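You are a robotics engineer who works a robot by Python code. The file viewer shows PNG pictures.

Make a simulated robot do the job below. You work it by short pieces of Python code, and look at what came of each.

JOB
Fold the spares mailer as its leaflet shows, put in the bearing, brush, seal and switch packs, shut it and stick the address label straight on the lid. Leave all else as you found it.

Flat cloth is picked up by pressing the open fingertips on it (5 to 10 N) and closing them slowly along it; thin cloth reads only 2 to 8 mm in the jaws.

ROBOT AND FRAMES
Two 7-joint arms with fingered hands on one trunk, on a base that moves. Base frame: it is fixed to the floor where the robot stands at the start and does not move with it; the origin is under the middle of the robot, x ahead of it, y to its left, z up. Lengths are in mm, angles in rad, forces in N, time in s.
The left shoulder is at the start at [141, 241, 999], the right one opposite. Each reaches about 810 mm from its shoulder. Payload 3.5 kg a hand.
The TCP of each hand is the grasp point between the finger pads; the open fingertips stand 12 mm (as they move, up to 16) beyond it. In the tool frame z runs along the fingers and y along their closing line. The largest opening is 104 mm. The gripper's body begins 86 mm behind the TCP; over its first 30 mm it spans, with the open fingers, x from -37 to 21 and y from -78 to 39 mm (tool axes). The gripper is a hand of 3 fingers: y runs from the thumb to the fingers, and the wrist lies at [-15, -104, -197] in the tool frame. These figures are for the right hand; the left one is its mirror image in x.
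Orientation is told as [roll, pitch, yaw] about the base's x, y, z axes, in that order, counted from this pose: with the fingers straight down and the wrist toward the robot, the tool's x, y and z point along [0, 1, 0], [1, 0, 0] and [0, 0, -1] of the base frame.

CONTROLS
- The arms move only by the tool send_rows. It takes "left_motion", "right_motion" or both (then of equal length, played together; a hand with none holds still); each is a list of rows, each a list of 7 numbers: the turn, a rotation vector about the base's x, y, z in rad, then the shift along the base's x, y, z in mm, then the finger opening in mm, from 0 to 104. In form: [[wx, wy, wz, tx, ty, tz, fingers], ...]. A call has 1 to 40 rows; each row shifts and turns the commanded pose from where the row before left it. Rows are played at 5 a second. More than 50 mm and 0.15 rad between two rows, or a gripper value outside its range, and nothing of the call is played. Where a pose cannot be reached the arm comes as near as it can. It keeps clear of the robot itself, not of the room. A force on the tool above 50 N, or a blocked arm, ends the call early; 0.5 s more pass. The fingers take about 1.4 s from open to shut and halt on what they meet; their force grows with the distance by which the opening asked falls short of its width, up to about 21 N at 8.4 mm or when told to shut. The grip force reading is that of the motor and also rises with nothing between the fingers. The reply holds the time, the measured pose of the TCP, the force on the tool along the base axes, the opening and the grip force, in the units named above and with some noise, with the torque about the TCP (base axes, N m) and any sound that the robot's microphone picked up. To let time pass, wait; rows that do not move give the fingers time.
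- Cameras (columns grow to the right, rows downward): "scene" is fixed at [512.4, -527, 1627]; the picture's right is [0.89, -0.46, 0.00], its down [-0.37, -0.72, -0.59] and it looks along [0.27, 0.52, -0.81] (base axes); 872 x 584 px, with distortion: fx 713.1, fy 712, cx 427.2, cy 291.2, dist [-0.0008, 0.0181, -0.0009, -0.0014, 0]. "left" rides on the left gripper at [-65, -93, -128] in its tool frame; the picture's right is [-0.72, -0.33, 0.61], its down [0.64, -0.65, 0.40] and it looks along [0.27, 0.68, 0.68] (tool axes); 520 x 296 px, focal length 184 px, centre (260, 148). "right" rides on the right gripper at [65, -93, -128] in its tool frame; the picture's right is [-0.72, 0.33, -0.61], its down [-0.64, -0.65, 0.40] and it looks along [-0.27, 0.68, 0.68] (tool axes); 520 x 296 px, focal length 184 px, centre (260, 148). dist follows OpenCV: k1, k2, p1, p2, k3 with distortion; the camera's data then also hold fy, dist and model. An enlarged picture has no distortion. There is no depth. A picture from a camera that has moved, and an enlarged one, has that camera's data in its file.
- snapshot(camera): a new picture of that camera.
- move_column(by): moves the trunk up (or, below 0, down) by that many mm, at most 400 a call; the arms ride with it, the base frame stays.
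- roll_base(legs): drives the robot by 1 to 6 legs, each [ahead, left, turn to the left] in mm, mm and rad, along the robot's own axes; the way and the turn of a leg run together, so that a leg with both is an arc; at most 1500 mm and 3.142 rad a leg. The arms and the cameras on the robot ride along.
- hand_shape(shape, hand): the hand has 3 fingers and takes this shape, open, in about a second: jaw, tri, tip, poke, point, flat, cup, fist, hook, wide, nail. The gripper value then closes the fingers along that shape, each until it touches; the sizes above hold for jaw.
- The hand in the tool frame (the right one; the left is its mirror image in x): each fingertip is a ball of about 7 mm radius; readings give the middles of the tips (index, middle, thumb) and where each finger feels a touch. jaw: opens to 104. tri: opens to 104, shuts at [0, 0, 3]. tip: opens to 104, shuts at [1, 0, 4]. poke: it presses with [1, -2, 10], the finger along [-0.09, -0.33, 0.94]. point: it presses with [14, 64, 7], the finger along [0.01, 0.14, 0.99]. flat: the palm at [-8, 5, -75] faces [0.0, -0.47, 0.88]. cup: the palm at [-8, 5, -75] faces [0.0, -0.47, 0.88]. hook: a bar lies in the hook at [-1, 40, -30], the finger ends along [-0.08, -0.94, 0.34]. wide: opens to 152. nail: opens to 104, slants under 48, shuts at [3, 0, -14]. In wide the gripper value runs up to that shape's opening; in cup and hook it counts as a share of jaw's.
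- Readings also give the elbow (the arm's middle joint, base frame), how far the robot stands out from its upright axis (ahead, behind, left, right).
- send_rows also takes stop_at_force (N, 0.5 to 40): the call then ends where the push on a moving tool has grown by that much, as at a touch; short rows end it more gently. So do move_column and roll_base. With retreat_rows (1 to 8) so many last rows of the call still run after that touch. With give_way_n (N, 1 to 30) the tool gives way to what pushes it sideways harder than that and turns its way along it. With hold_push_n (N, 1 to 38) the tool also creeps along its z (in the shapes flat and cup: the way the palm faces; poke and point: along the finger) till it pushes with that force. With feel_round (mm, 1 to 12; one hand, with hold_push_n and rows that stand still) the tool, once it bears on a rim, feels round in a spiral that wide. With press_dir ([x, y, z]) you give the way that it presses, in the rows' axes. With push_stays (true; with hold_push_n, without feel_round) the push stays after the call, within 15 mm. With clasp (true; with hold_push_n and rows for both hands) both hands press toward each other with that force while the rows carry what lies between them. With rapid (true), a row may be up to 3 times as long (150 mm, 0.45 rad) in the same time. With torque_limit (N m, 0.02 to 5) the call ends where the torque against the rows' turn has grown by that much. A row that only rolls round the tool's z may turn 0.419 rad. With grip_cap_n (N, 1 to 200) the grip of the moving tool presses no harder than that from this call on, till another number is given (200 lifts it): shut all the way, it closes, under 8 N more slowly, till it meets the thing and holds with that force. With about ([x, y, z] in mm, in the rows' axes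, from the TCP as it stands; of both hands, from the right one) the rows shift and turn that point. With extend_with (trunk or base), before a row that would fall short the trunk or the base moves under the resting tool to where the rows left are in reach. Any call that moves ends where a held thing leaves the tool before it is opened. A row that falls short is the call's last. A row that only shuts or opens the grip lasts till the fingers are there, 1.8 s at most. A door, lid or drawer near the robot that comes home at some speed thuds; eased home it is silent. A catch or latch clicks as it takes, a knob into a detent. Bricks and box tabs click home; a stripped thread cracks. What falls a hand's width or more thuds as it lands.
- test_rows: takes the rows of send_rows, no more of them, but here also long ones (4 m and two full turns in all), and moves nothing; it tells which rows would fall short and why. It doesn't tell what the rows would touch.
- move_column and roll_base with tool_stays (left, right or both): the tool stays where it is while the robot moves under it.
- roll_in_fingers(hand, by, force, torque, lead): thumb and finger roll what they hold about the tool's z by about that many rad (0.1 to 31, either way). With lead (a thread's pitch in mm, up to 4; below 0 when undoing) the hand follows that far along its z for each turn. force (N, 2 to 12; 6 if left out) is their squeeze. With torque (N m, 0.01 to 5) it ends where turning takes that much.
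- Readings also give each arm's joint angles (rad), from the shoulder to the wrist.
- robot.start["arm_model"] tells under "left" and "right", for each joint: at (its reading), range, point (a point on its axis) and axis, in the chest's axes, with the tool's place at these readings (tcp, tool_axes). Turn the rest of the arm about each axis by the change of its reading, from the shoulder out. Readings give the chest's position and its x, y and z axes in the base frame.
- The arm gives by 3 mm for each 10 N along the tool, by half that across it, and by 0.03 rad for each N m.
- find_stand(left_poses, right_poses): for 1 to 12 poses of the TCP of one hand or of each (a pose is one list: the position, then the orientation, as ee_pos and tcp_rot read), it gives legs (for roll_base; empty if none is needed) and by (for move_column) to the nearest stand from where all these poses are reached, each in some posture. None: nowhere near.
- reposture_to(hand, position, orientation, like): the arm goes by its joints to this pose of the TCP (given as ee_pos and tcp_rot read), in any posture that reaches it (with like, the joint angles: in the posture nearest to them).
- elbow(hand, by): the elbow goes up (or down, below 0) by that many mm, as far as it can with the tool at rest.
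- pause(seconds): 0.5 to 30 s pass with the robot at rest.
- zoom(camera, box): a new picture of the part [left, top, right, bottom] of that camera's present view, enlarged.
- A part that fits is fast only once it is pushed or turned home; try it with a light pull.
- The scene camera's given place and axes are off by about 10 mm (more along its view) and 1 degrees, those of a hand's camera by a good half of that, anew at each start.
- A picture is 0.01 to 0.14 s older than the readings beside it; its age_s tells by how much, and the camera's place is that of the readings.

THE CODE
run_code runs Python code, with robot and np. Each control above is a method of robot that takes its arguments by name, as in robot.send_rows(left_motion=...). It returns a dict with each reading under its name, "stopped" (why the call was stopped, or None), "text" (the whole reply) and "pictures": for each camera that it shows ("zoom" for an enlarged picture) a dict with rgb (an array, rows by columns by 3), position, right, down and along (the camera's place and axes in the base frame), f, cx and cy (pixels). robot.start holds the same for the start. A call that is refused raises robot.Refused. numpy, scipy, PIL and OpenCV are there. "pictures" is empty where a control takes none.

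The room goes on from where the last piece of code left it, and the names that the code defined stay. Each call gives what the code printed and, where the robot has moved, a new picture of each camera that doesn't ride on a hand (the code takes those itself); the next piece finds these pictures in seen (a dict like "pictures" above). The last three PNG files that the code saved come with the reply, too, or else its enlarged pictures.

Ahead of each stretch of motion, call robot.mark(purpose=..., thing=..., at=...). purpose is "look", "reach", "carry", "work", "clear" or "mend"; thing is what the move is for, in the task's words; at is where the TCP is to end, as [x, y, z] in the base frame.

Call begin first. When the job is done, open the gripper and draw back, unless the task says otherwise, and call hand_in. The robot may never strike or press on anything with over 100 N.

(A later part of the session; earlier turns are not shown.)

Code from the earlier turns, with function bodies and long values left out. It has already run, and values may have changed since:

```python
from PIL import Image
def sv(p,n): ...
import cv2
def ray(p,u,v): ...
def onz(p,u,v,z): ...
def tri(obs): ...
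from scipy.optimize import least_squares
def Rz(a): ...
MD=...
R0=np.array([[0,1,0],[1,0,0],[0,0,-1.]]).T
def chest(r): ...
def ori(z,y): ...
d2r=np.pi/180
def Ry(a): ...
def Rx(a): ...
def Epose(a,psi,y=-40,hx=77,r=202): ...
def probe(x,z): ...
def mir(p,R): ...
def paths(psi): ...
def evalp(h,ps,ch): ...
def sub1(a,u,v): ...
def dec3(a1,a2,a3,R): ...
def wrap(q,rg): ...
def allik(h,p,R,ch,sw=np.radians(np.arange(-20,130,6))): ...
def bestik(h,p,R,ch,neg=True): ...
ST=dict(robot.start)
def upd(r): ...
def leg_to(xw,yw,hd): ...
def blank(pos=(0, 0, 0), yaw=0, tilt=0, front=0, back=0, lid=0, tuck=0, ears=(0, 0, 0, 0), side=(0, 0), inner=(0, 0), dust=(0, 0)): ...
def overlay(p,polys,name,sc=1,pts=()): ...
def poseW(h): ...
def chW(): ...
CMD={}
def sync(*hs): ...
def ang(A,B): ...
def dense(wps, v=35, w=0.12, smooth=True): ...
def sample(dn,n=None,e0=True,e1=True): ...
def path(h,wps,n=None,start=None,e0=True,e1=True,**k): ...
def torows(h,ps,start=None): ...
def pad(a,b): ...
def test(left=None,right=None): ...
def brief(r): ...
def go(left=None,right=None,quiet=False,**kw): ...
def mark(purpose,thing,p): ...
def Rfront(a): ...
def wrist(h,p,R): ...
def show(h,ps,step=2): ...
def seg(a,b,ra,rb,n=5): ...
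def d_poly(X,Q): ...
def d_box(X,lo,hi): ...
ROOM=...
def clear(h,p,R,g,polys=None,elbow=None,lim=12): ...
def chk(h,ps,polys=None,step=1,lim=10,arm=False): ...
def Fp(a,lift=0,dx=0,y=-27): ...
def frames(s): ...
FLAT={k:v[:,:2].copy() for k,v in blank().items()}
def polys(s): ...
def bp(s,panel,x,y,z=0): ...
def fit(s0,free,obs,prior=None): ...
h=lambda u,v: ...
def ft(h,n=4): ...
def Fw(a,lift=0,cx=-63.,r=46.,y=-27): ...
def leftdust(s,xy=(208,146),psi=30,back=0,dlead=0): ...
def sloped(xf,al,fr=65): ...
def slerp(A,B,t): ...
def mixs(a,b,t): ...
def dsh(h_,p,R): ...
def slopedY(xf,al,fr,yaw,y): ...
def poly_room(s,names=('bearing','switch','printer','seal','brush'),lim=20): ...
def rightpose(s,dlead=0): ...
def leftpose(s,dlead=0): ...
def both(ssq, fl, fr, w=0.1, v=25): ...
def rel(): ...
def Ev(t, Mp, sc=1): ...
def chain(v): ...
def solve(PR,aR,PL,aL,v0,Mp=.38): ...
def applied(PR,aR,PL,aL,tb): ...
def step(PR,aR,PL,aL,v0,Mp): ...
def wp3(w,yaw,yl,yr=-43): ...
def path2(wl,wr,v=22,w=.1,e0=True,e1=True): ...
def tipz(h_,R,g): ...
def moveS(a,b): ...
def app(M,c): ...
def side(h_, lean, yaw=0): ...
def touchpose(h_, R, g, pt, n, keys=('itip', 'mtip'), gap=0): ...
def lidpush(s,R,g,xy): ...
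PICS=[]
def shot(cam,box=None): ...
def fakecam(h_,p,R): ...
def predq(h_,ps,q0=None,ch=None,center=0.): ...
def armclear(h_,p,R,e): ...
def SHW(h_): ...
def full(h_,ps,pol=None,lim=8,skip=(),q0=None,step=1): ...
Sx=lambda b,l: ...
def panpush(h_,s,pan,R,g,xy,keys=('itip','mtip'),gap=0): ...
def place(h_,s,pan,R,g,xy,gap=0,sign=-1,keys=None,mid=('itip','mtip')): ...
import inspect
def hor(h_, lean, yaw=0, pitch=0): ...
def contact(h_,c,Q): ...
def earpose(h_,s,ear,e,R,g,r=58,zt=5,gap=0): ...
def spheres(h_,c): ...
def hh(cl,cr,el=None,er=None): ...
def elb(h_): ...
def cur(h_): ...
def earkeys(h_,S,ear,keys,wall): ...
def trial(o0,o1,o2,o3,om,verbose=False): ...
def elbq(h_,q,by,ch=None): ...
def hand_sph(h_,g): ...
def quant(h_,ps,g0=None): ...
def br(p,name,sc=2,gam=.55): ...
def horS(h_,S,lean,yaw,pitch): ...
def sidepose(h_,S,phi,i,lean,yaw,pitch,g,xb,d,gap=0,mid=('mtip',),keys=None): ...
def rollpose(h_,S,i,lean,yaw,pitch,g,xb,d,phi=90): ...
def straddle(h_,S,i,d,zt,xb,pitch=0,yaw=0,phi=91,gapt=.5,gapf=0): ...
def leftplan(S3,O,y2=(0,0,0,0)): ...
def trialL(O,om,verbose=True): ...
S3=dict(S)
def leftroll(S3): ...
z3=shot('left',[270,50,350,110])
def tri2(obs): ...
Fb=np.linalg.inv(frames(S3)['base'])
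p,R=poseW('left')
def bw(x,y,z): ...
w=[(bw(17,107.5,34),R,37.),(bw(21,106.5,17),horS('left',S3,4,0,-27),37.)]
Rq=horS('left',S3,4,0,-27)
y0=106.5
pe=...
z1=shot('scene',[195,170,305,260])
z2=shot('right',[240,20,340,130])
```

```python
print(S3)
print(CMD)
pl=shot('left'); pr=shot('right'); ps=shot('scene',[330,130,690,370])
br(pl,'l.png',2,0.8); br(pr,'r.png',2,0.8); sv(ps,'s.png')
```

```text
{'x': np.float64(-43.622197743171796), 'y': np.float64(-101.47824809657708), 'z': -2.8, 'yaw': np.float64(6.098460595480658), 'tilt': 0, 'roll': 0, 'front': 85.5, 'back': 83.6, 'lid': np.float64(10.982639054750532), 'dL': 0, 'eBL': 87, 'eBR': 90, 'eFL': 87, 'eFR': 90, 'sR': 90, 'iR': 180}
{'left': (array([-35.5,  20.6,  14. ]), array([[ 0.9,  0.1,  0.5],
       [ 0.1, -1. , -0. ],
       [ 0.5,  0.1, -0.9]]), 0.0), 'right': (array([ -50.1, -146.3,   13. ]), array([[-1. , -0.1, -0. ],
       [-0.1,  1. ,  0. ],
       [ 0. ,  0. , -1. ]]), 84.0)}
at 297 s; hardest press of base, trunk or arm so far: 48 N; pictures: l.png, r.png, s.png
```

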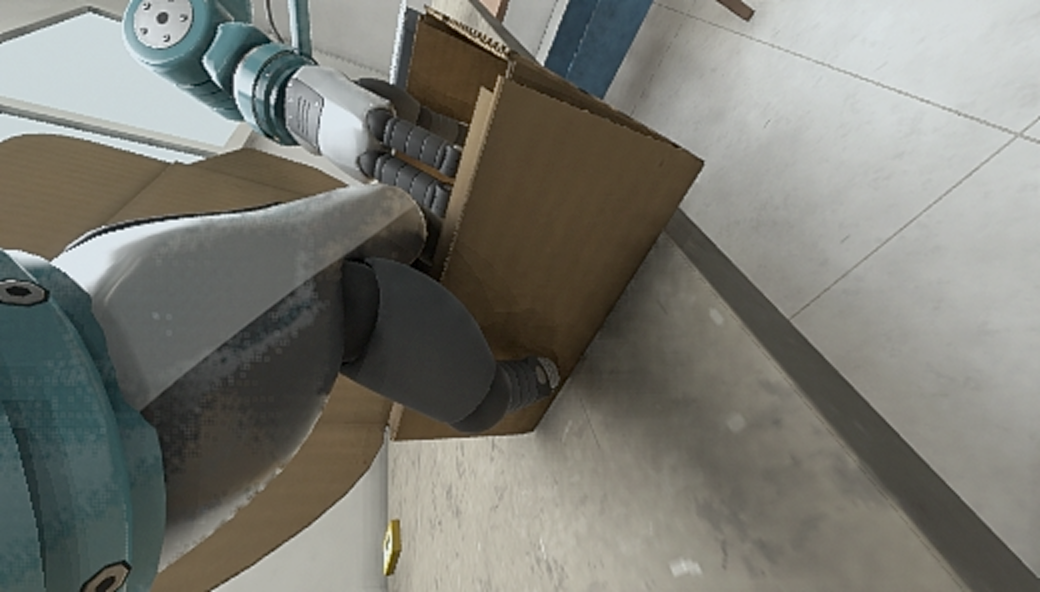

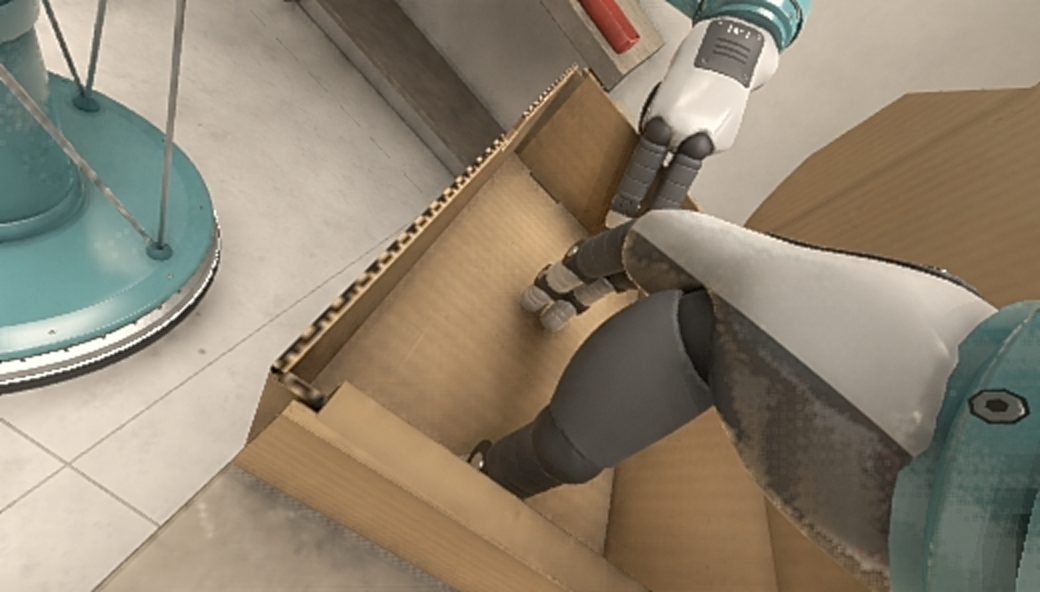

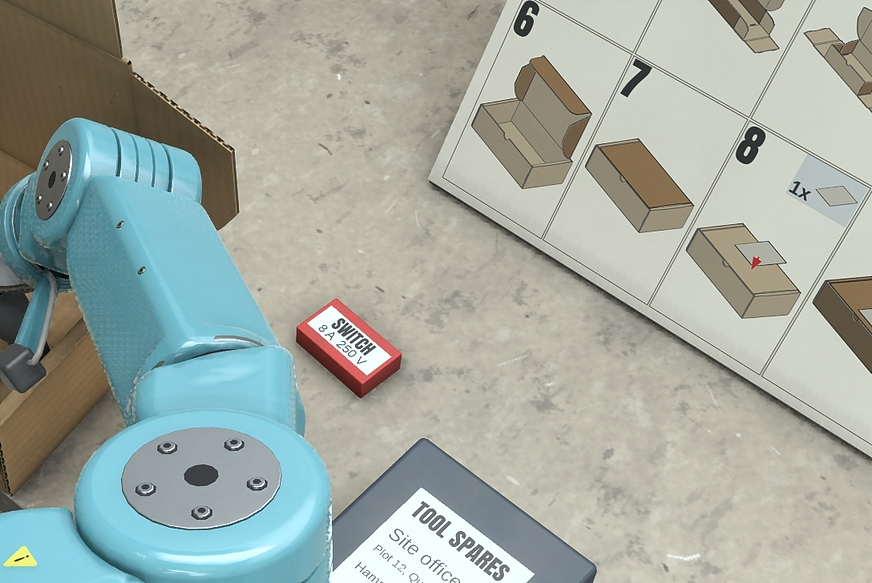

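```python
print(ST['text'])
pz=shot('right',[230,20,380,140]); br(pz,'r.png',1,0.8)
ps=shot('scene'); sv(ps,'s.png')
```

```text
time: 296.2
left_ee_pos: [602.3, 240.6, 804.4]
left_tcp_rot: [0.475, -0.066, -1.123]
left_wrist_force: [1.6, 4.3, 0.0]
left_torque: [0.02, -0.01, -0.04]
left_width: 17.8
left_grip_force: 21.3
left_shape: jaw
left_fingertips: [[-5.7, 12.4, 1.2], [11.2, 11.6, 2.5], [0.2, -12.3, 0.2]]
left_touch: [[-5.5, 8.0, 1.9], [10.9, 7.1, 2.0], [-0.2, -6.8, 1.7]]
left_joint angles: [1.754, 0.859, -2.009, 1.974, 0.981, -0.353, -0.18]
left_elbow: [288.7, 473.0, 1094.1]
right_ee_pos: [649.0, 84.3, 794.5]
right_tcp_rot: [-0.007, -0.015, 2.052]
right_wrist_force: [0.5, -4.9, 26.9]
right_still pressing with: 26
right_torque: [-0.29, -0.19, 0.05]
right_width: 84.1
right_grip_force: 0.0
right_shape: jaw
right_fingertips: [[5.5, 48.7, 4.1], [-11.9, 49.2, 4.1], [0.2, -49.4, 3.5]]
right_touch: [-, [-8.0, 50.4, 12.2], [1.0, -53.9, 10.0]]
right_joint angles: [1.691, 0.49, -1.854, 1.497, 2.072, -0.764, -0.967]
right_elbow: [638.6, -256.0, 1081.5]
left joints allow a turn about the tool's z of: [0.0, -2.967]
trunk travel left (down, up): [-212.0, 542.0]
robot x, y, heading: [159.3, -61.6, 0.373]
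stands out: [585.0, 240.0, 524.0, 430.0]
chest position: [230.9, -35.1, 1118.2]
chest axes: [[0.9101, 0.3588, -0.2075], [-0.3668, 0.9303, -0.0002], [0.193, 0.0763, 0.9782]]
hardest press of base, trunk or arm so far: 48 N
stops so far: 1
at 297 s; hardest press of base, trunk or arm so far: 48 N; pictures: r.png, s.png
```

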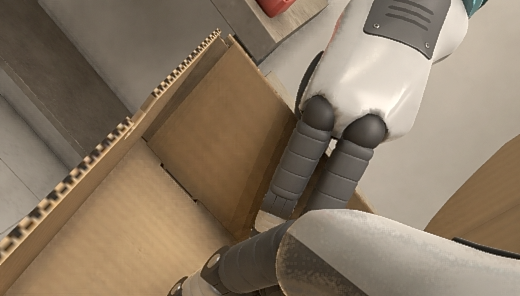

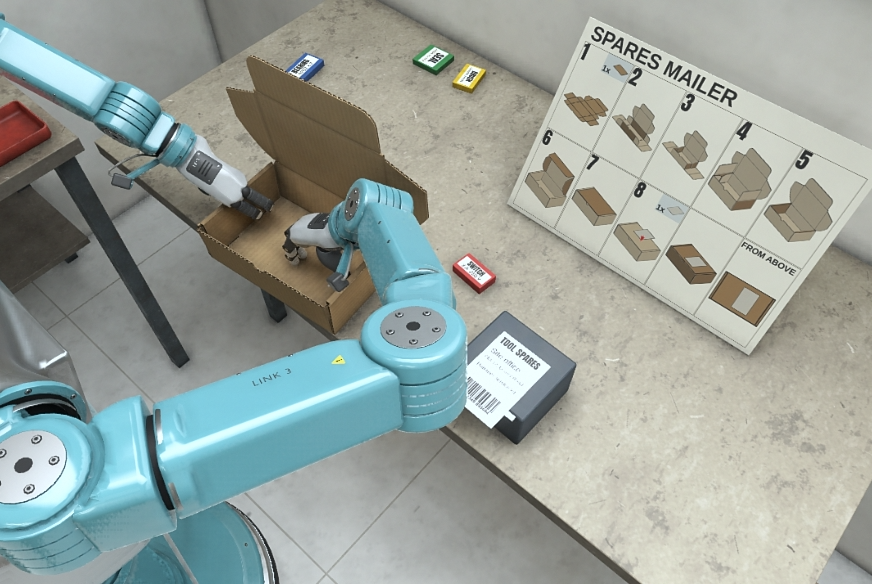

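```python
print(ROOM)
p,R=poseW('left')
for lean,pitch in [(4,-27),(10,-25),(14,-23),(16,-20)]:
    Rn=horS('left',S3,lean,0,pitch)
    print(lean,pitch,(-Rn[:,2]).round(2), dsh('left',p,Rn), predq('left',path('left',[(CMD['left'][0]+[0,0,2],Rn,0)]))[-1])
```

```text
{'table': ([-107, -1300, -35], [505, 355, -6]), 'sidetable': ([-900, 345, -20], [-125, 900, 27]), 'tray': ([-420, 362, 20], [-152, 620, 58]), 'printer': ([-70, -520, -3], [55, -385, 80]), 'label': ([-100, -520, 60], [30, -420, 85]), 'bearing': ([210, 193, -3], [292, 250, 20]), 'switch': ([80, -338, -3], [122, -275, 20]), 'seal': ([403, 32, -3], [465, 88, 20]), 'brush': ([402, -48, -3], [472, 2, 16]), 'wall': ([505, -1300, -3], [700, 900, 1500]), 'leaflet': ([240, -760, -3], [420, -255, 300])}
4 -27 [-0.5  0.   0.9] 366 (array([ 1.8,  0.9, -2. ,  2. ,  1. , -0.4, -0.2]), array([-246.6,  350.9,  308.5]))
10 -25 [-0.4  0.1  0.9] 378 (array([ 1.9,  0.8, -2.3,  1.9,  1.3, -0.1, -0.4]), array([-239.3,  343.8,  338.1]))
14 -23 [-0.4  0.2  0.9] 390 (array([ 2.1,  0.7, -2.6,  1.9,  1.3,  0.2, -0.2]), array([-218.6,  310.6,  382.7]))
16 -20 [-0.4  0.2  0.9] 400 (array([ 2.1,  0.6, -2.6,  1.8,  1.1,  0.3,  0. ]), array([-215.6,  305.2,  385.7]))
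at 297 s; hardest press of base, trunk or arm so far: 48 N; pictures: none, as the robot has not moved
```

```python
Rn=horS('left',S3,10,0,-26); pn=CMD['left'][0]+np.array([0,0,4.5])
ps=path('left',[(pn,Rn,0)],n=5); ps=ps+[ps[-1]]*2
print(test(left=ps))
mark('work','left inner wall of the mailer',pn)
r=go(left=ps)
pz=shot('right',[230,20,380,140]); br(pz,'r.png',1,0.8)
pl=shot('left'); br(pl,'l.png',2,0.8)
print(ST['left_touch'],ST['left_fingertips'])
```

```text
every row is in reach
left fingertips at the last pose, as now bent (base frame): [[602.0, 229.0, 805.0], [615.0, 236.0, 813.0], [599.0, 249.0, 805.0]]
t=298.6 stopped=None
 left: p=[-34.2  20.7  17.8] err=[ 1.4  0.1 -0.7] aerr=0.2 F=[ 1.   6.9 -0.6] T=[0.095, -0.005, -0.07] w=11.5 g=21.1 elb=[-241.  347.  334.] q=[1.9, 0.83, -2.22, 1.93, 1.25, -0.1, -0.39]
 right: p=[ -47.8 -144.7    7.3] err=[ 2.3  1.6 -5.7] aerr=0.6 F=[-0.8 -4.5 27.1] T=[-0.287, -0.102, 0.07] w=82.6 g=0.1 elb=[-184. -460.  293.] q=[1.69, 0.49, -1.86, 1.5, 2.07, -0.76, -0.97]
  left_mean force: [-1.96, 6.55, -0.29]
  left_touch: [[-5.2, 5.0, 1.5], [10.7, 5.4, 1.2], [-0.8, -5.1, 1.7]]
  right_mean force: [0.03, -4.17, 26.39]
  right_still pressing with: 26
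  right_touch: [-, [-7.8, 51.2, 11.9], [0.7, -54.0, 9.7]]
  left joints allow a turn about the tool's z of: [0.0, 0.0]
  hardest press of base, trunk or arm so far: 48 N
  stops so far: 1
[[-5.2, 5.0, 1.5], [10.7, 5.4, 1.2], [-0.8, -5.1, 1.7]] [[-5.3, 10.3, 1.4], [11.1, 8.8, 1.5], [-0.5, -9.9, 1.8]]
at 299 s; hardest press of base, trunk or arm so far: 48 N; pictures: scene, r.png, l.png
```

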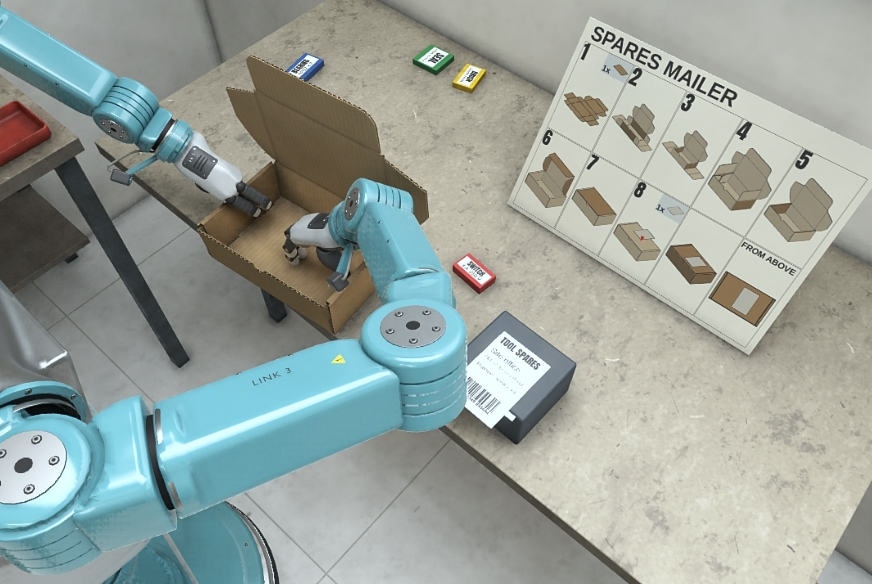

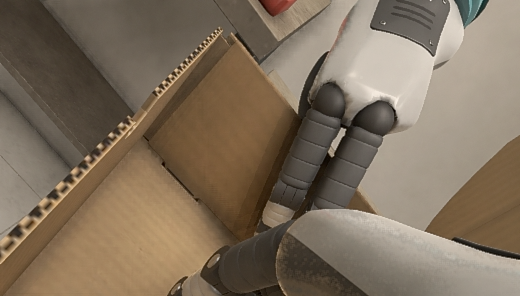

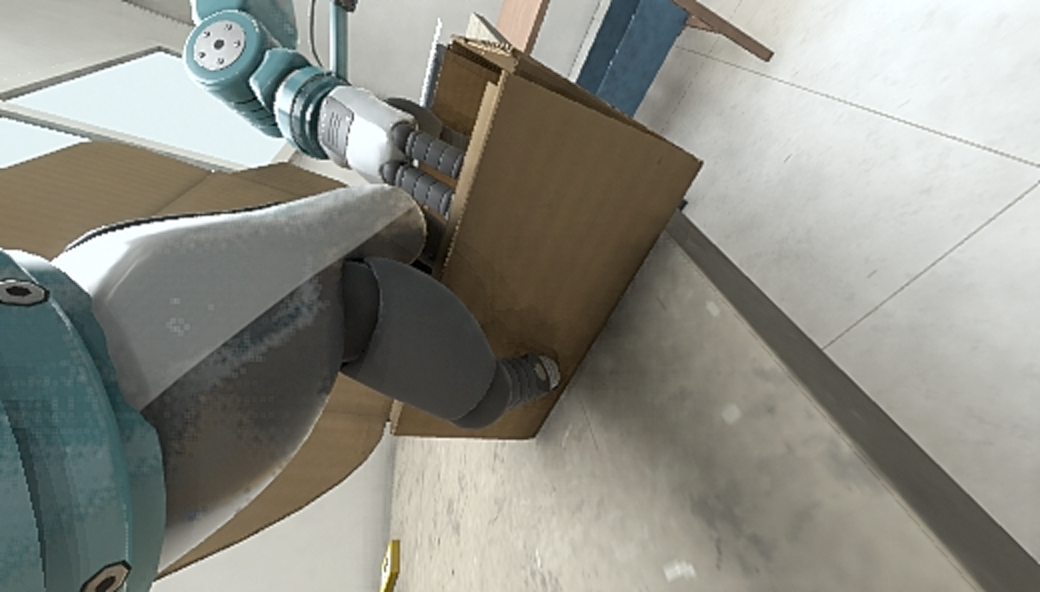

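```python
pz=shot('right',[255,70,305,105]); br(pz,'r.png',1,0.7)
ps=shot('scene',[190,160,310,260]); br(ps,'s.png',1,0.7)
p,R=poseW('left')
for lean,pitch,z in [(10,-32,15),(11,-37,13),(8,-37,11),(6,-38,9)]:
    Rn=horS('left',S3,lean,0,pitch); pn=np.array([*CMD['left'][0][:2],z])
    ps_=path('left',[(pn,Rn,0)],n=6); o=full('left',ps_,None,8,skip=('table',))
    print(lean,pitch,dsh('left',pn,Rn),o[-1][0].round(2),tipz('left',Rn,10)+z)
```

```text
left 6 rows; arm clearance (130, 'table') at 5 joint margin 0.42 end elbow [-265.  366.  285.] q [1.6, 0.9, -1.9, 2.0, 0.9, -0.3, -0.3]
10 -32 363 [ 1.6  0.9 -1.9  2.   0.9 -0.2 -0.3] 2.653731899040313
left 6 rows; arm clearance (121, 'table') at 5 joint margin 0.45 end elbow [-280.  372.  262.] q [1.5, 1.0, -1.8, 2.0, 0.7, -0.3, -0.2]
11 -37 358 [ 1.5  1.  -1.8  2.   0.7 -0.3 -0.2] 0.7432775292109817
left 6 rows; arm clearance (125, 'table') at 5 joint margin 0.46 end elbow [-277.  369.  259.] q [1.5, 1.0, -1.8, 2.0, 0.6, -0.4, -0.1]
8 -37 353 [ 1.4  0.9 -1.8  2.   0.6 -0.4 -0.1] -1.5451285278414275
left 6 rows; arm clearance (123, 'tray') at 5 joint margin 0.47 end elbow [-276.  367.  254.] q [1.4, 0.9, -1.7, 2.0, 0.5, -0.4, -0.1]
6 -38 349 [ 1.4  0.9 -1.7  2.   0.6 -0.4 -0.1] -3.9484630334655826
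at 299 s; hardest press of base, trunk or arm so far: 48 N; pictures: r.png, s.png
```

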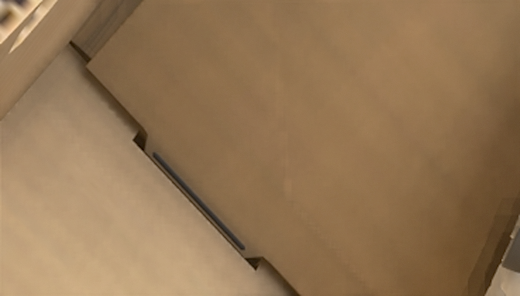

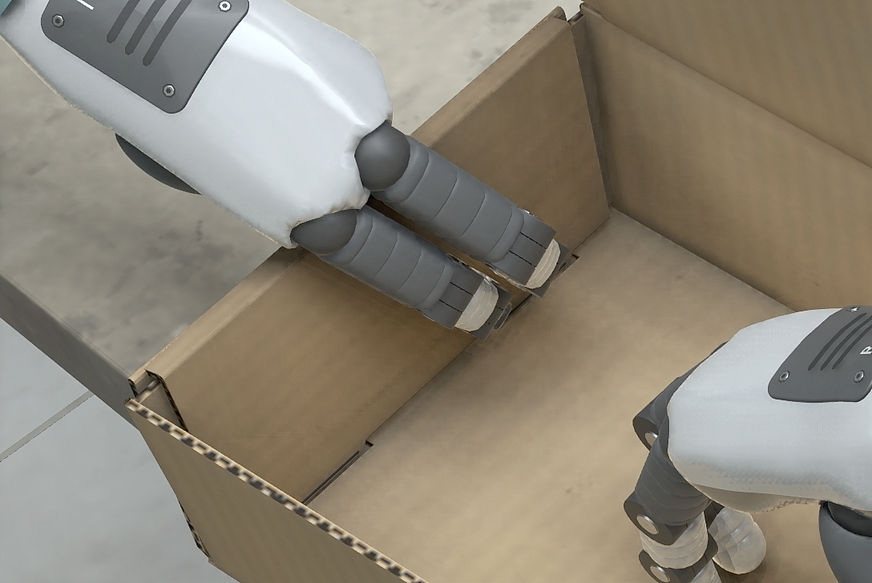

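```python
Rn=horS('left',S3,10,0,-37); p1=np.array([*CMD['left'][0][:2],16.]); p2=np.array([*CMD['left'][0][:2],7.])
ps=path('left',[(p1,Rn,0),(p2,Rn,0,3)]); 
print(len(ps),test(left=ps))
mark('work','left inner wall of the mailer',p2)
r=go(left=ps,stop_at_force=36)
pz=shot('right',[245,55,325,110]); br(pz,'r.png',1,0.7)
pl=shot('left'); br(pl,'l.png',2,0.8)
print(ST['left_touch'],ST['left_fingertips'])
```

```text
7 every row is in reach
left fingertips at the last pose, as now bent (base frame): [[604.0, 229.0, 793.0], [615.0, 236.0, 802.0], [600.0, 249.0, 793.0]]
t=300.5 stopped=None
 left: p=[-34.6  20.3  16.6] err=[ 0.9 -0.2  9.6] aerr=0.5 F=[ 0.2  8.5 14.9] T=[0.075, 0.465, 0.17] w=11.6 g=20.6 elb=[-275.  371.  263.] q=[1.48, 0.97, -1.78, 2.02, 0.7, -0.29, -0.21]
 right: p=[ -47.9 -144.6    7.4] err=[ 2.2  1.7 -5.6] aerr=0.6 F=[ 0.  -4.1 26.4] T=[-0.312, -0.082, 0.01] w=82.7 g=0.1 elb=[-184. -464.  293.] q=[1.69, 0.49, -1.85, 1.5, 2.07, -0.76, -0.97]
  left_touch: [[-6.8, 4.8, 1.3], [12.0, 5.3, 1.8], [1.2, -4.5, 2.3]]
  right_still pressing with: 26
  right_touch: [-, [-8.0, 49.8, 12.7], [1.5, -54.7, 9.8]]
  left joints allow a turn about the tool's z of: [0.349, -2.094]
  hardest press of base, trunk or arm so far: 48 N
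  stops so far: 1
[[-6.8, 4.8, 1.3], [12.0, 5.3, 1.8], [1.2, -4.5, 2.3]] [[-6.1, 9.0, 2.5], [12.2, 9.6, 1.7], [-0.2, -10.7, 0.6]]
at 301 s; hardest press of base, trunk or arm so far: 48 N; pictures: scene, r.png, l.png
```

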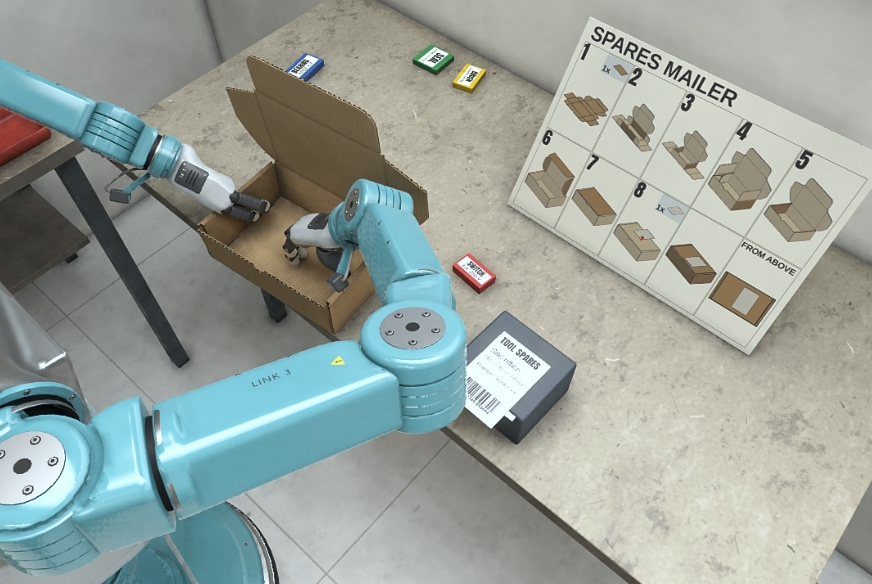

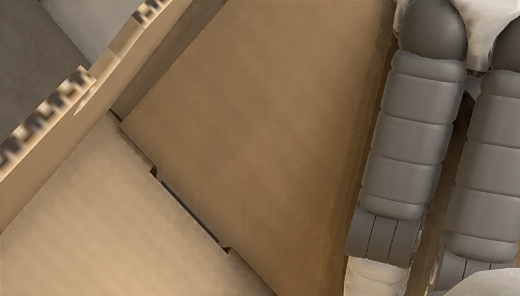

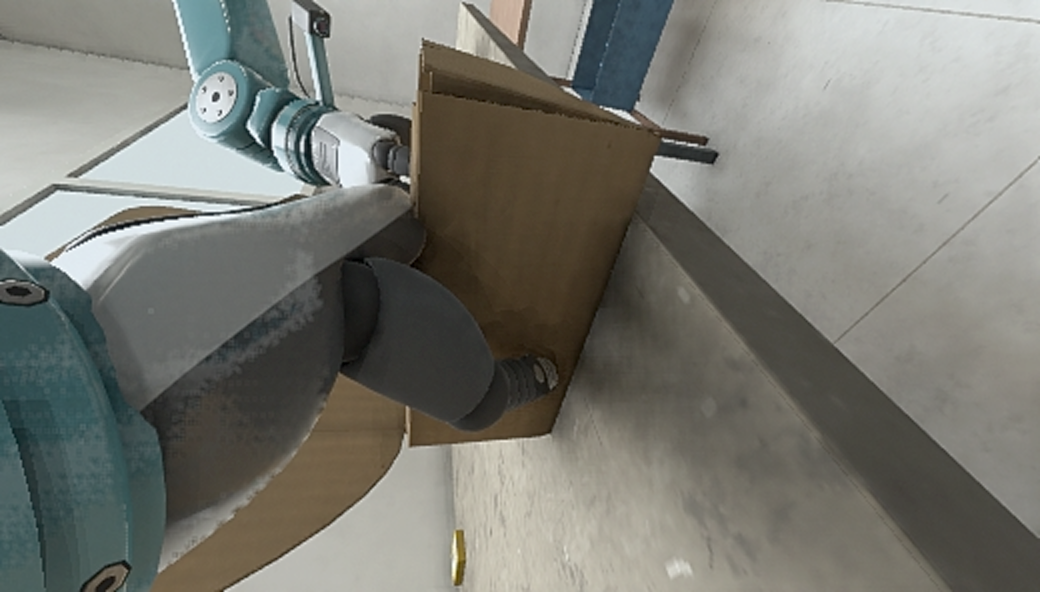

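```python
p2=np.array([*CMD['left'][0][:2],-1.])
ps=path('left',[(p2,Rn,0,2.5)],e0=False); ps=ps+[ps[-1]]
r=go(left=ps,stop_at_force=24)
pz=shot('right',[245,55,325,110]); br(pz,'r.png',1,0.7)
ps_=shot('scene',[190,160,310,260]); br(ps_,'s.png',1,0.7)
print(ST['left_touch'],ST['left_fingertips'])
```

```text
t=301.8 stopped=None
 left: p=[-34.   19.7  14. ] err=[ 1.5 -0.9 15. ] aerr=0.9 F=[ 1.  12.8 28.1] T=[0.066, 0.823, 0.27] w=12.6 g=20.4 elb=[-274.  368.  261.] q=[1.47, 0.96, -1.76, 2.01, 0.69, -0.29, -0.2]
 right: p=[ -47.9 -144.7    7.2] err=[ 2.2  1.6 -5.8] aerr=0.8 F=[ 0.8 -2.9 24.3] T=[-0.31, -0.104, 0.01] w=82.9 g=0.1 elb=[-184. -458.  293.] q=[1.69, 0.49, -1.86, 1.49, 2.07, -0.76, -0.97]
  left_touch: [[-5.8, 3.6, 1.3], [11.6, 4.0, 0.5], [1.4, -5.7, 1.3]]
  right_still pressing with: 26
  right_touch: [-, [-8.6, 49.5, 11.8], [1.7, -55.1, 10.7]]
  left joints allow a turn about the tool's z of: [0.349, -1.92]
  heard: click, click
  hardest press of base, trunk or arm so far: 48 N
  stops so far: 1
[[-5.8, 3.6, 1.3], [11.6, 4.0, 0.5], [1.4, -5.7, 1.3]] [[-6.1, 9.0, 2.5], [11.6, 9.5, 2.5], [2.4, -9.8, 1.0]]
at 302 s; hardest press of base, trunk or arm so far: 48 N; pictures: scene, r.png, s.png
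```

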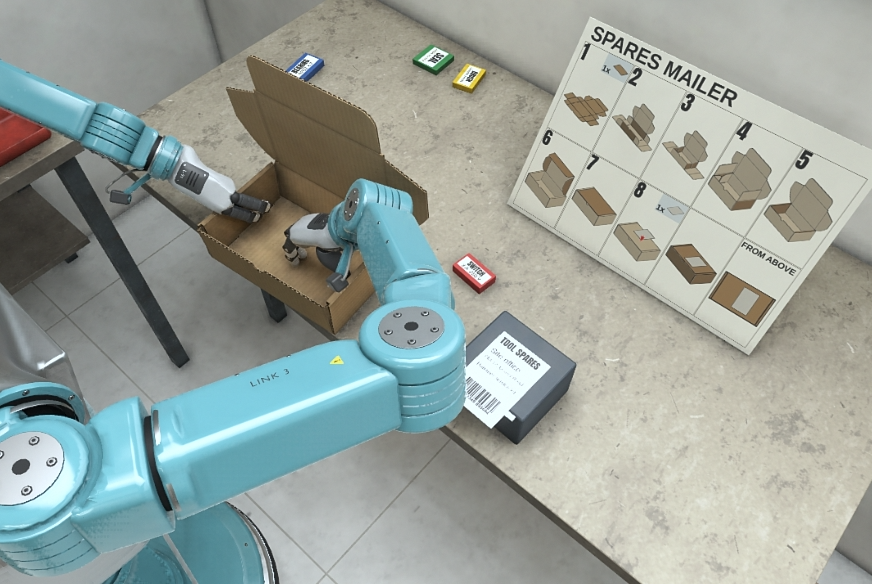

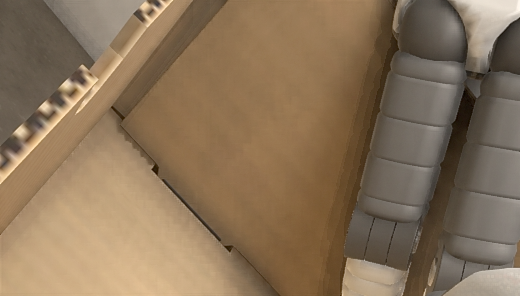

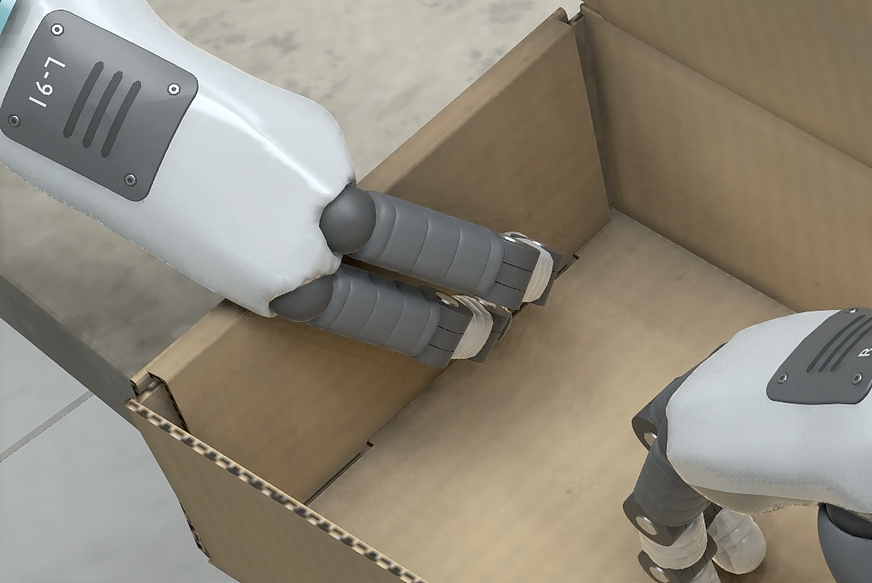

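```python
zs=shot('scene',[400,30,505,100]); sv(zs,'a.png')
zw=shot('scene',[435,245,515,300]); sv(zw,'b.png')
zl=shot('scene',[180,40,480,240]); sv(zl,'c.png')
print([(i,t,c,p['rgb'].shape,round(p['f'])) for i,(t,c,p) in enumerate(PICS) if c=='scene'][:40])
```

```text
[(1, 104.7, 'scene', (583, 872, 3), 1385), (6, 110.3, 'scene', (583, 872, 3), 1598), (9, 132.2, 'scene', (583, 872, 3), 1223), (12, 132.2, 'scene', (584, 872, 3), 713), (15, 134.8, 'scene', (583, 872, 3), 1155), (18, 137.3, 'scene', (583, 872, 3), 1155), (21, 137.3, 'scene', (583, 872, 3), 3778), (22, 140.5, 'scene', (583, 872, 3), 3778), (23, 142.7, 'scene', (583, 872, 3), 1155), (25, 142.7, 'scene', (583, 872, 3), 3778), (26, 147.1, 'scene', (583, 872, 3), 1155), (29, 149.8, 'scene', (583, 872, 3), 1155), (33, 156.0, 'scene', (583, 872, 3), 1155), (34, 159.8, 'scene', (583, 872, 3), 1155), (37, 162.1, 'scene', (583, 872, 3), 1155), (39, 165.3, 'scene', (583, 872, 3), 1155), (41, 165.3, 'scene', (583, 872, 3), 3778), (42, 168.0, 'scene', (583, 872, 3), 1155), (44, 168.0, 'scene', (583, 872, 3), 3198), (45, 171.1, 'scene', (583, 872, 3), 1155), (48, 176.2, 'scene', (583, 872, 3), 1155), (51, 185.2, 'scene', (583, 872, 3), 1155), (54, 191.0, 'scene', (583, 872, 3), 1155), (57, 196.1, 'scene', (583, 872, 3), 1155), (60, 200.0, 'scene', (584, 872, 3), 713), (61, 200.0, 'scene', (583, 872, 3), 2766), (62, 209.0, 'scene', (583, 872, 3), 1155), (65, 214.0, 'scene', (583, 872, 3), 1155), (68, 217.6, 'scene', (583, 872, 3), 1538), (71, 222.6, 'scene', (583, 872, 3), 1538), (74, 226.8, 'scene', (583, 872, 3), 1538), (77, 229.5, 'scene', (583, 872, 3), 1538), (80, 231.9, 'scene', (583, 872, 3), 1538), (85, 233.0, 'scene', (583, 872, 3), 4616), (86, 233.0, 'scene', (583, 872, 3), 1155), (89, 233.0, 'scene', (583, 872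, 3), 3778), (90, 236.0, 'scene', (583, 872, 3), 1155), (93, 240.1, 'scene', (583, 872, 3), 1155), (96, 242.2, 'scene', (583, 872, 3), 1538), (99, 244.5, 'scene', (583, 872, 3), 1538)]
at 302 s; hardest press of base, trunk or arm so far: 48 N; pictures: a.png, b.png, c.png
```

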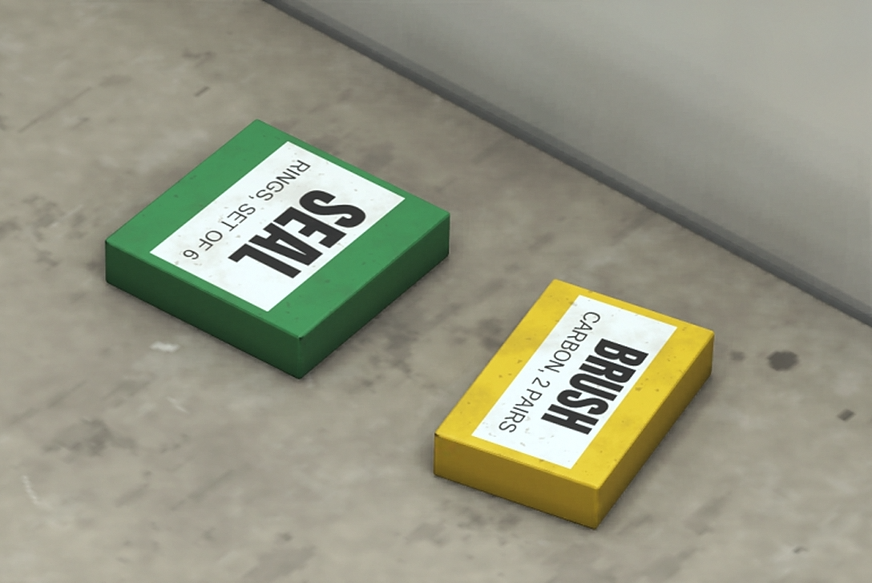

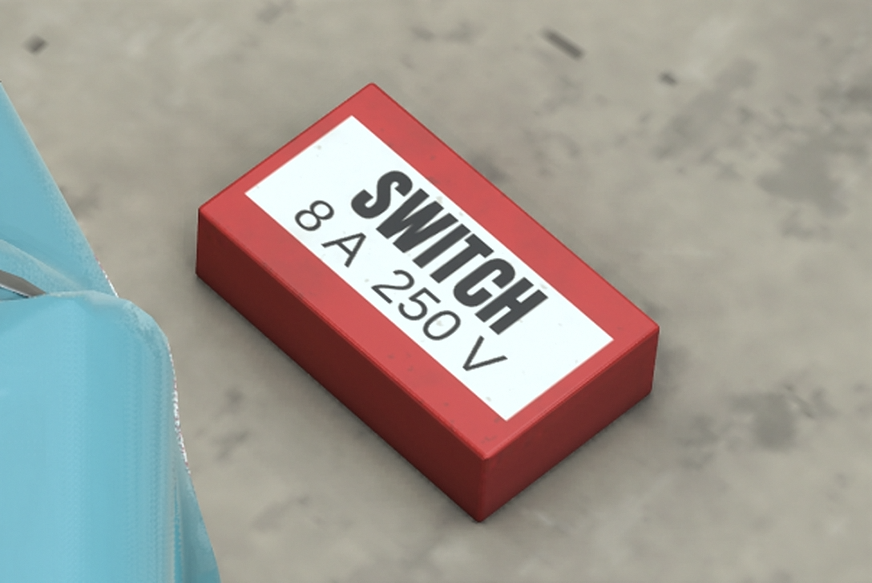

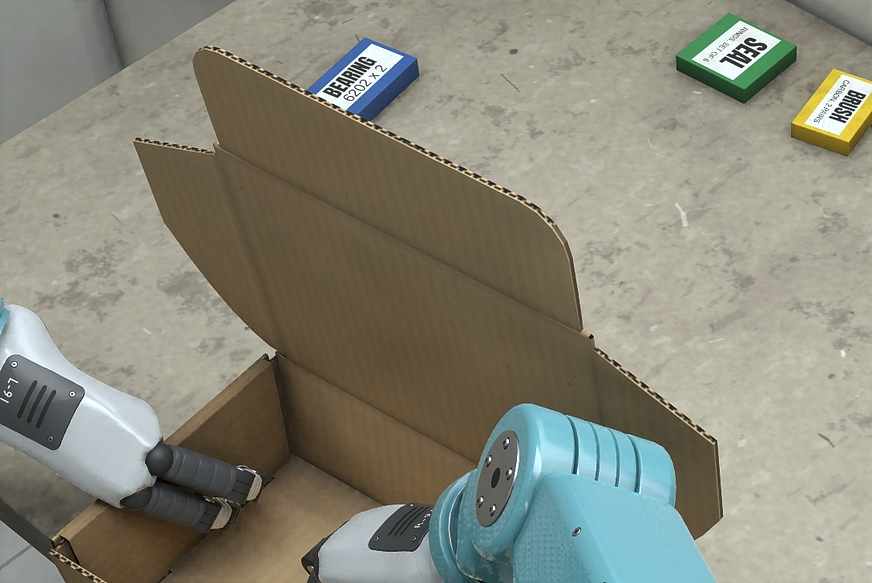

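```python
print({k:FLAT[k].tolist() for k in ('lid','tuck','dustL')})
def packfit(p,top,bot,z0=-6.):
    # top: 4 corners in order; bot: {index:uv}
    def f(v):
        x,y,a,L,W_,H=v;r=[];C=[(1,1),(1,-1),(-1,-1),(-1,1)]
        for i,uv in top.items():
            X=np.array([x,y,z0+H])+Rz(a*d2r)@np.array([C[i][0]*L/2,C[i][1]*W_/2,0]);o,d=ray(p,*uv);r+=list(np.cross(X-o,d))
        for i,uv in bot.items():
            X=np.array([x,y,z0])+Rz(a*d2r)@np.array([C[i][0]*L/2,C[i][1]*W_/2,0]);o,d=ray(p,*uv);r+=list(np.cross(X-o,d))
        return np.array(r)
    c=np.mean([onz(p,*uv,10) for uv in top.values()],0)
    so=least_squares(f,[c[0],c[1],0,60,50,18]);print(so.x.round(1),np.abs(so.fun).max().round(1));return so.x
PK={}
# corner order: (+x,+y),(+x,-y),(-x,-y),(-x,+y)
PK['seal']=packfit(zs,{0:(258,119),1:(450,212),2:(301,337),3:(106,241)},{1:(448,256),2:(301,379),3:(106,283)})
PK['brush']=packfit(zs,{0:(556,278),1:(714,331),2:(599,487),3:(435,433)},{1:(711,373),2:(596,529),3:(434,475)})
PK['switch']=packfit(zw,{0:(373,82),1:(660,326),2:(484,459),3:(198,208)},{1:(652,392),2:(479,522),3:(196,274)})
br(PICS[6][2],'a.png',1,1); br(PICS[12][2],'b.png',1,1)
p0=robot.start['pictures']['scene']; Image.fromarray(p0['rgb']).save('c.png')
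```

```text
{'lid': [[148.0, -109.0], [297.0, -109.0], [297.0, 109.0], [148.0, 109.0]], 'tuck': [[297.0, -105.0], [345.0, -105.0], [363.0, -87.0], [363.0, 87.0], [345.0, 105.0], [297.0, 105.0]], 'dustL': [[151.0, 109.0], [291.0, 109.0], [268.0, 172.0], [213.0, 172.0], [175.0, 149.0], [157.0, 130.0]]}
[438.7  66.    3.5  55.2  55.1  11.5] 0.2
[441.3 -18.5  13.8  59.5  39.2  11.4] 0.2
[ 102.6 -306.9   -6.9   33.4   57.1   15.2] 0.1
at 302 s; hardest press of base, trunk or arm so far: 48 N; pictures: a.png, b.png, c.png
```

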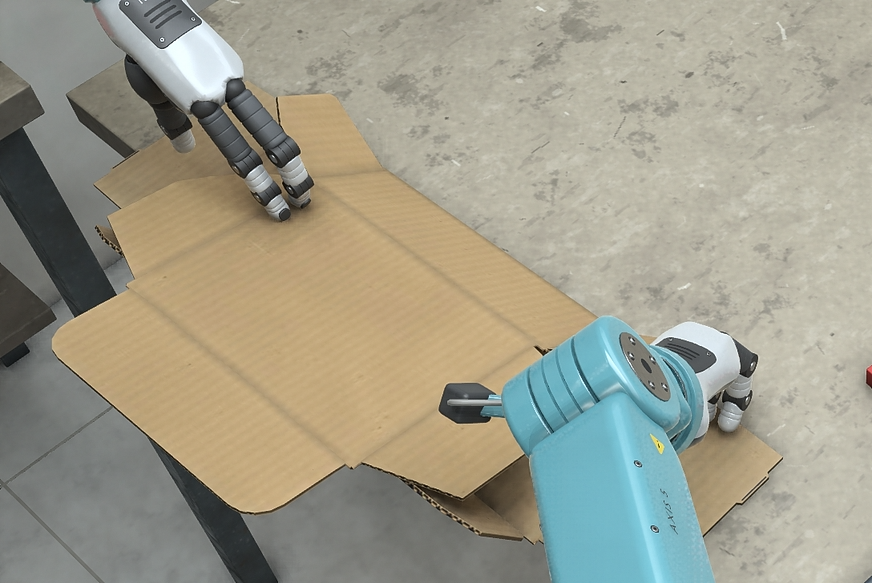

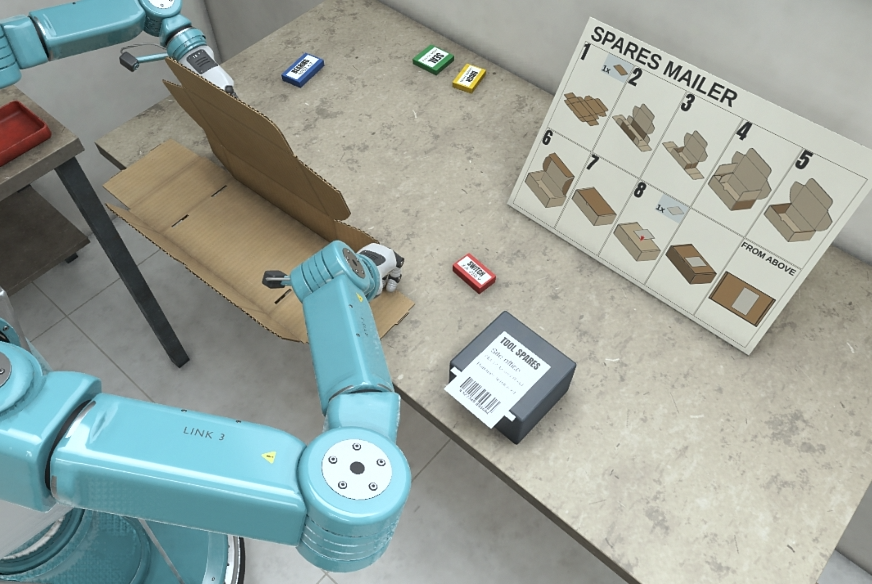

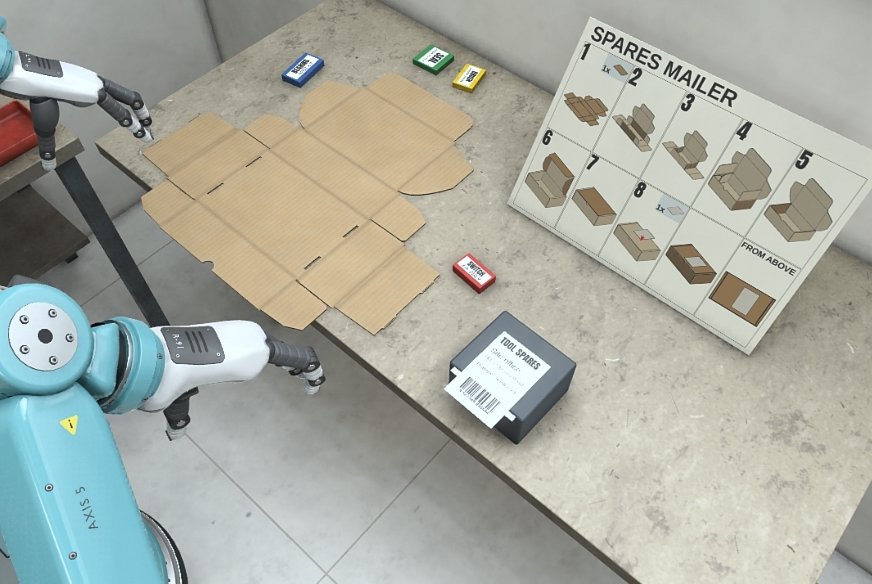

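```python
print(MD['left']['rg'].round(2).tolist()); print(MD['right']['rg'].round(2).tolist()); print(chW(), R0)
im=PICS[12][2]['rgb'][40:100,265:345]; Image.fromarray(cv2.resize(np.ascontiguousarray(im),None,fx=10,fy=10,interpolation=cv2.INTER_CUBIC)).save('a.png')
zb=shot('scene',[265,40,345,100]); sv(zb,'b.png')
zt=shot('scene',[0,270,300,584]); sv(zt,'c.png')
```

```text
[[-1.15, 2.97], [-0.4, 2.57], [-2.57, 2.57], [0.03, 2.51], [-2.86, 2.86], [-2.01, 2.01], [-3.0, 3.0]]
[[-1.15, 2.97], [-0.4, 2.57], [-2.57, 2.57], [0.03, 2.51], [-2.86, 2.86], [-2.01, 2.01], [-3.0, 3.0]]
(array([-481.7, -101.7,  330.1]), array([[ 1. , -0. ,  0.2],
       [ 0. ,  1. ,  0. ],
       [-0.2, -0. ,  1. ]])) [[ 0.  1.  0.]
 [ 1.  0.  0.]
 [ 0.  0. -1.]]
at 302 s; hardest press of base, trunk or arm so far: 48 N; pictures: a.png, b.png, c.png
```

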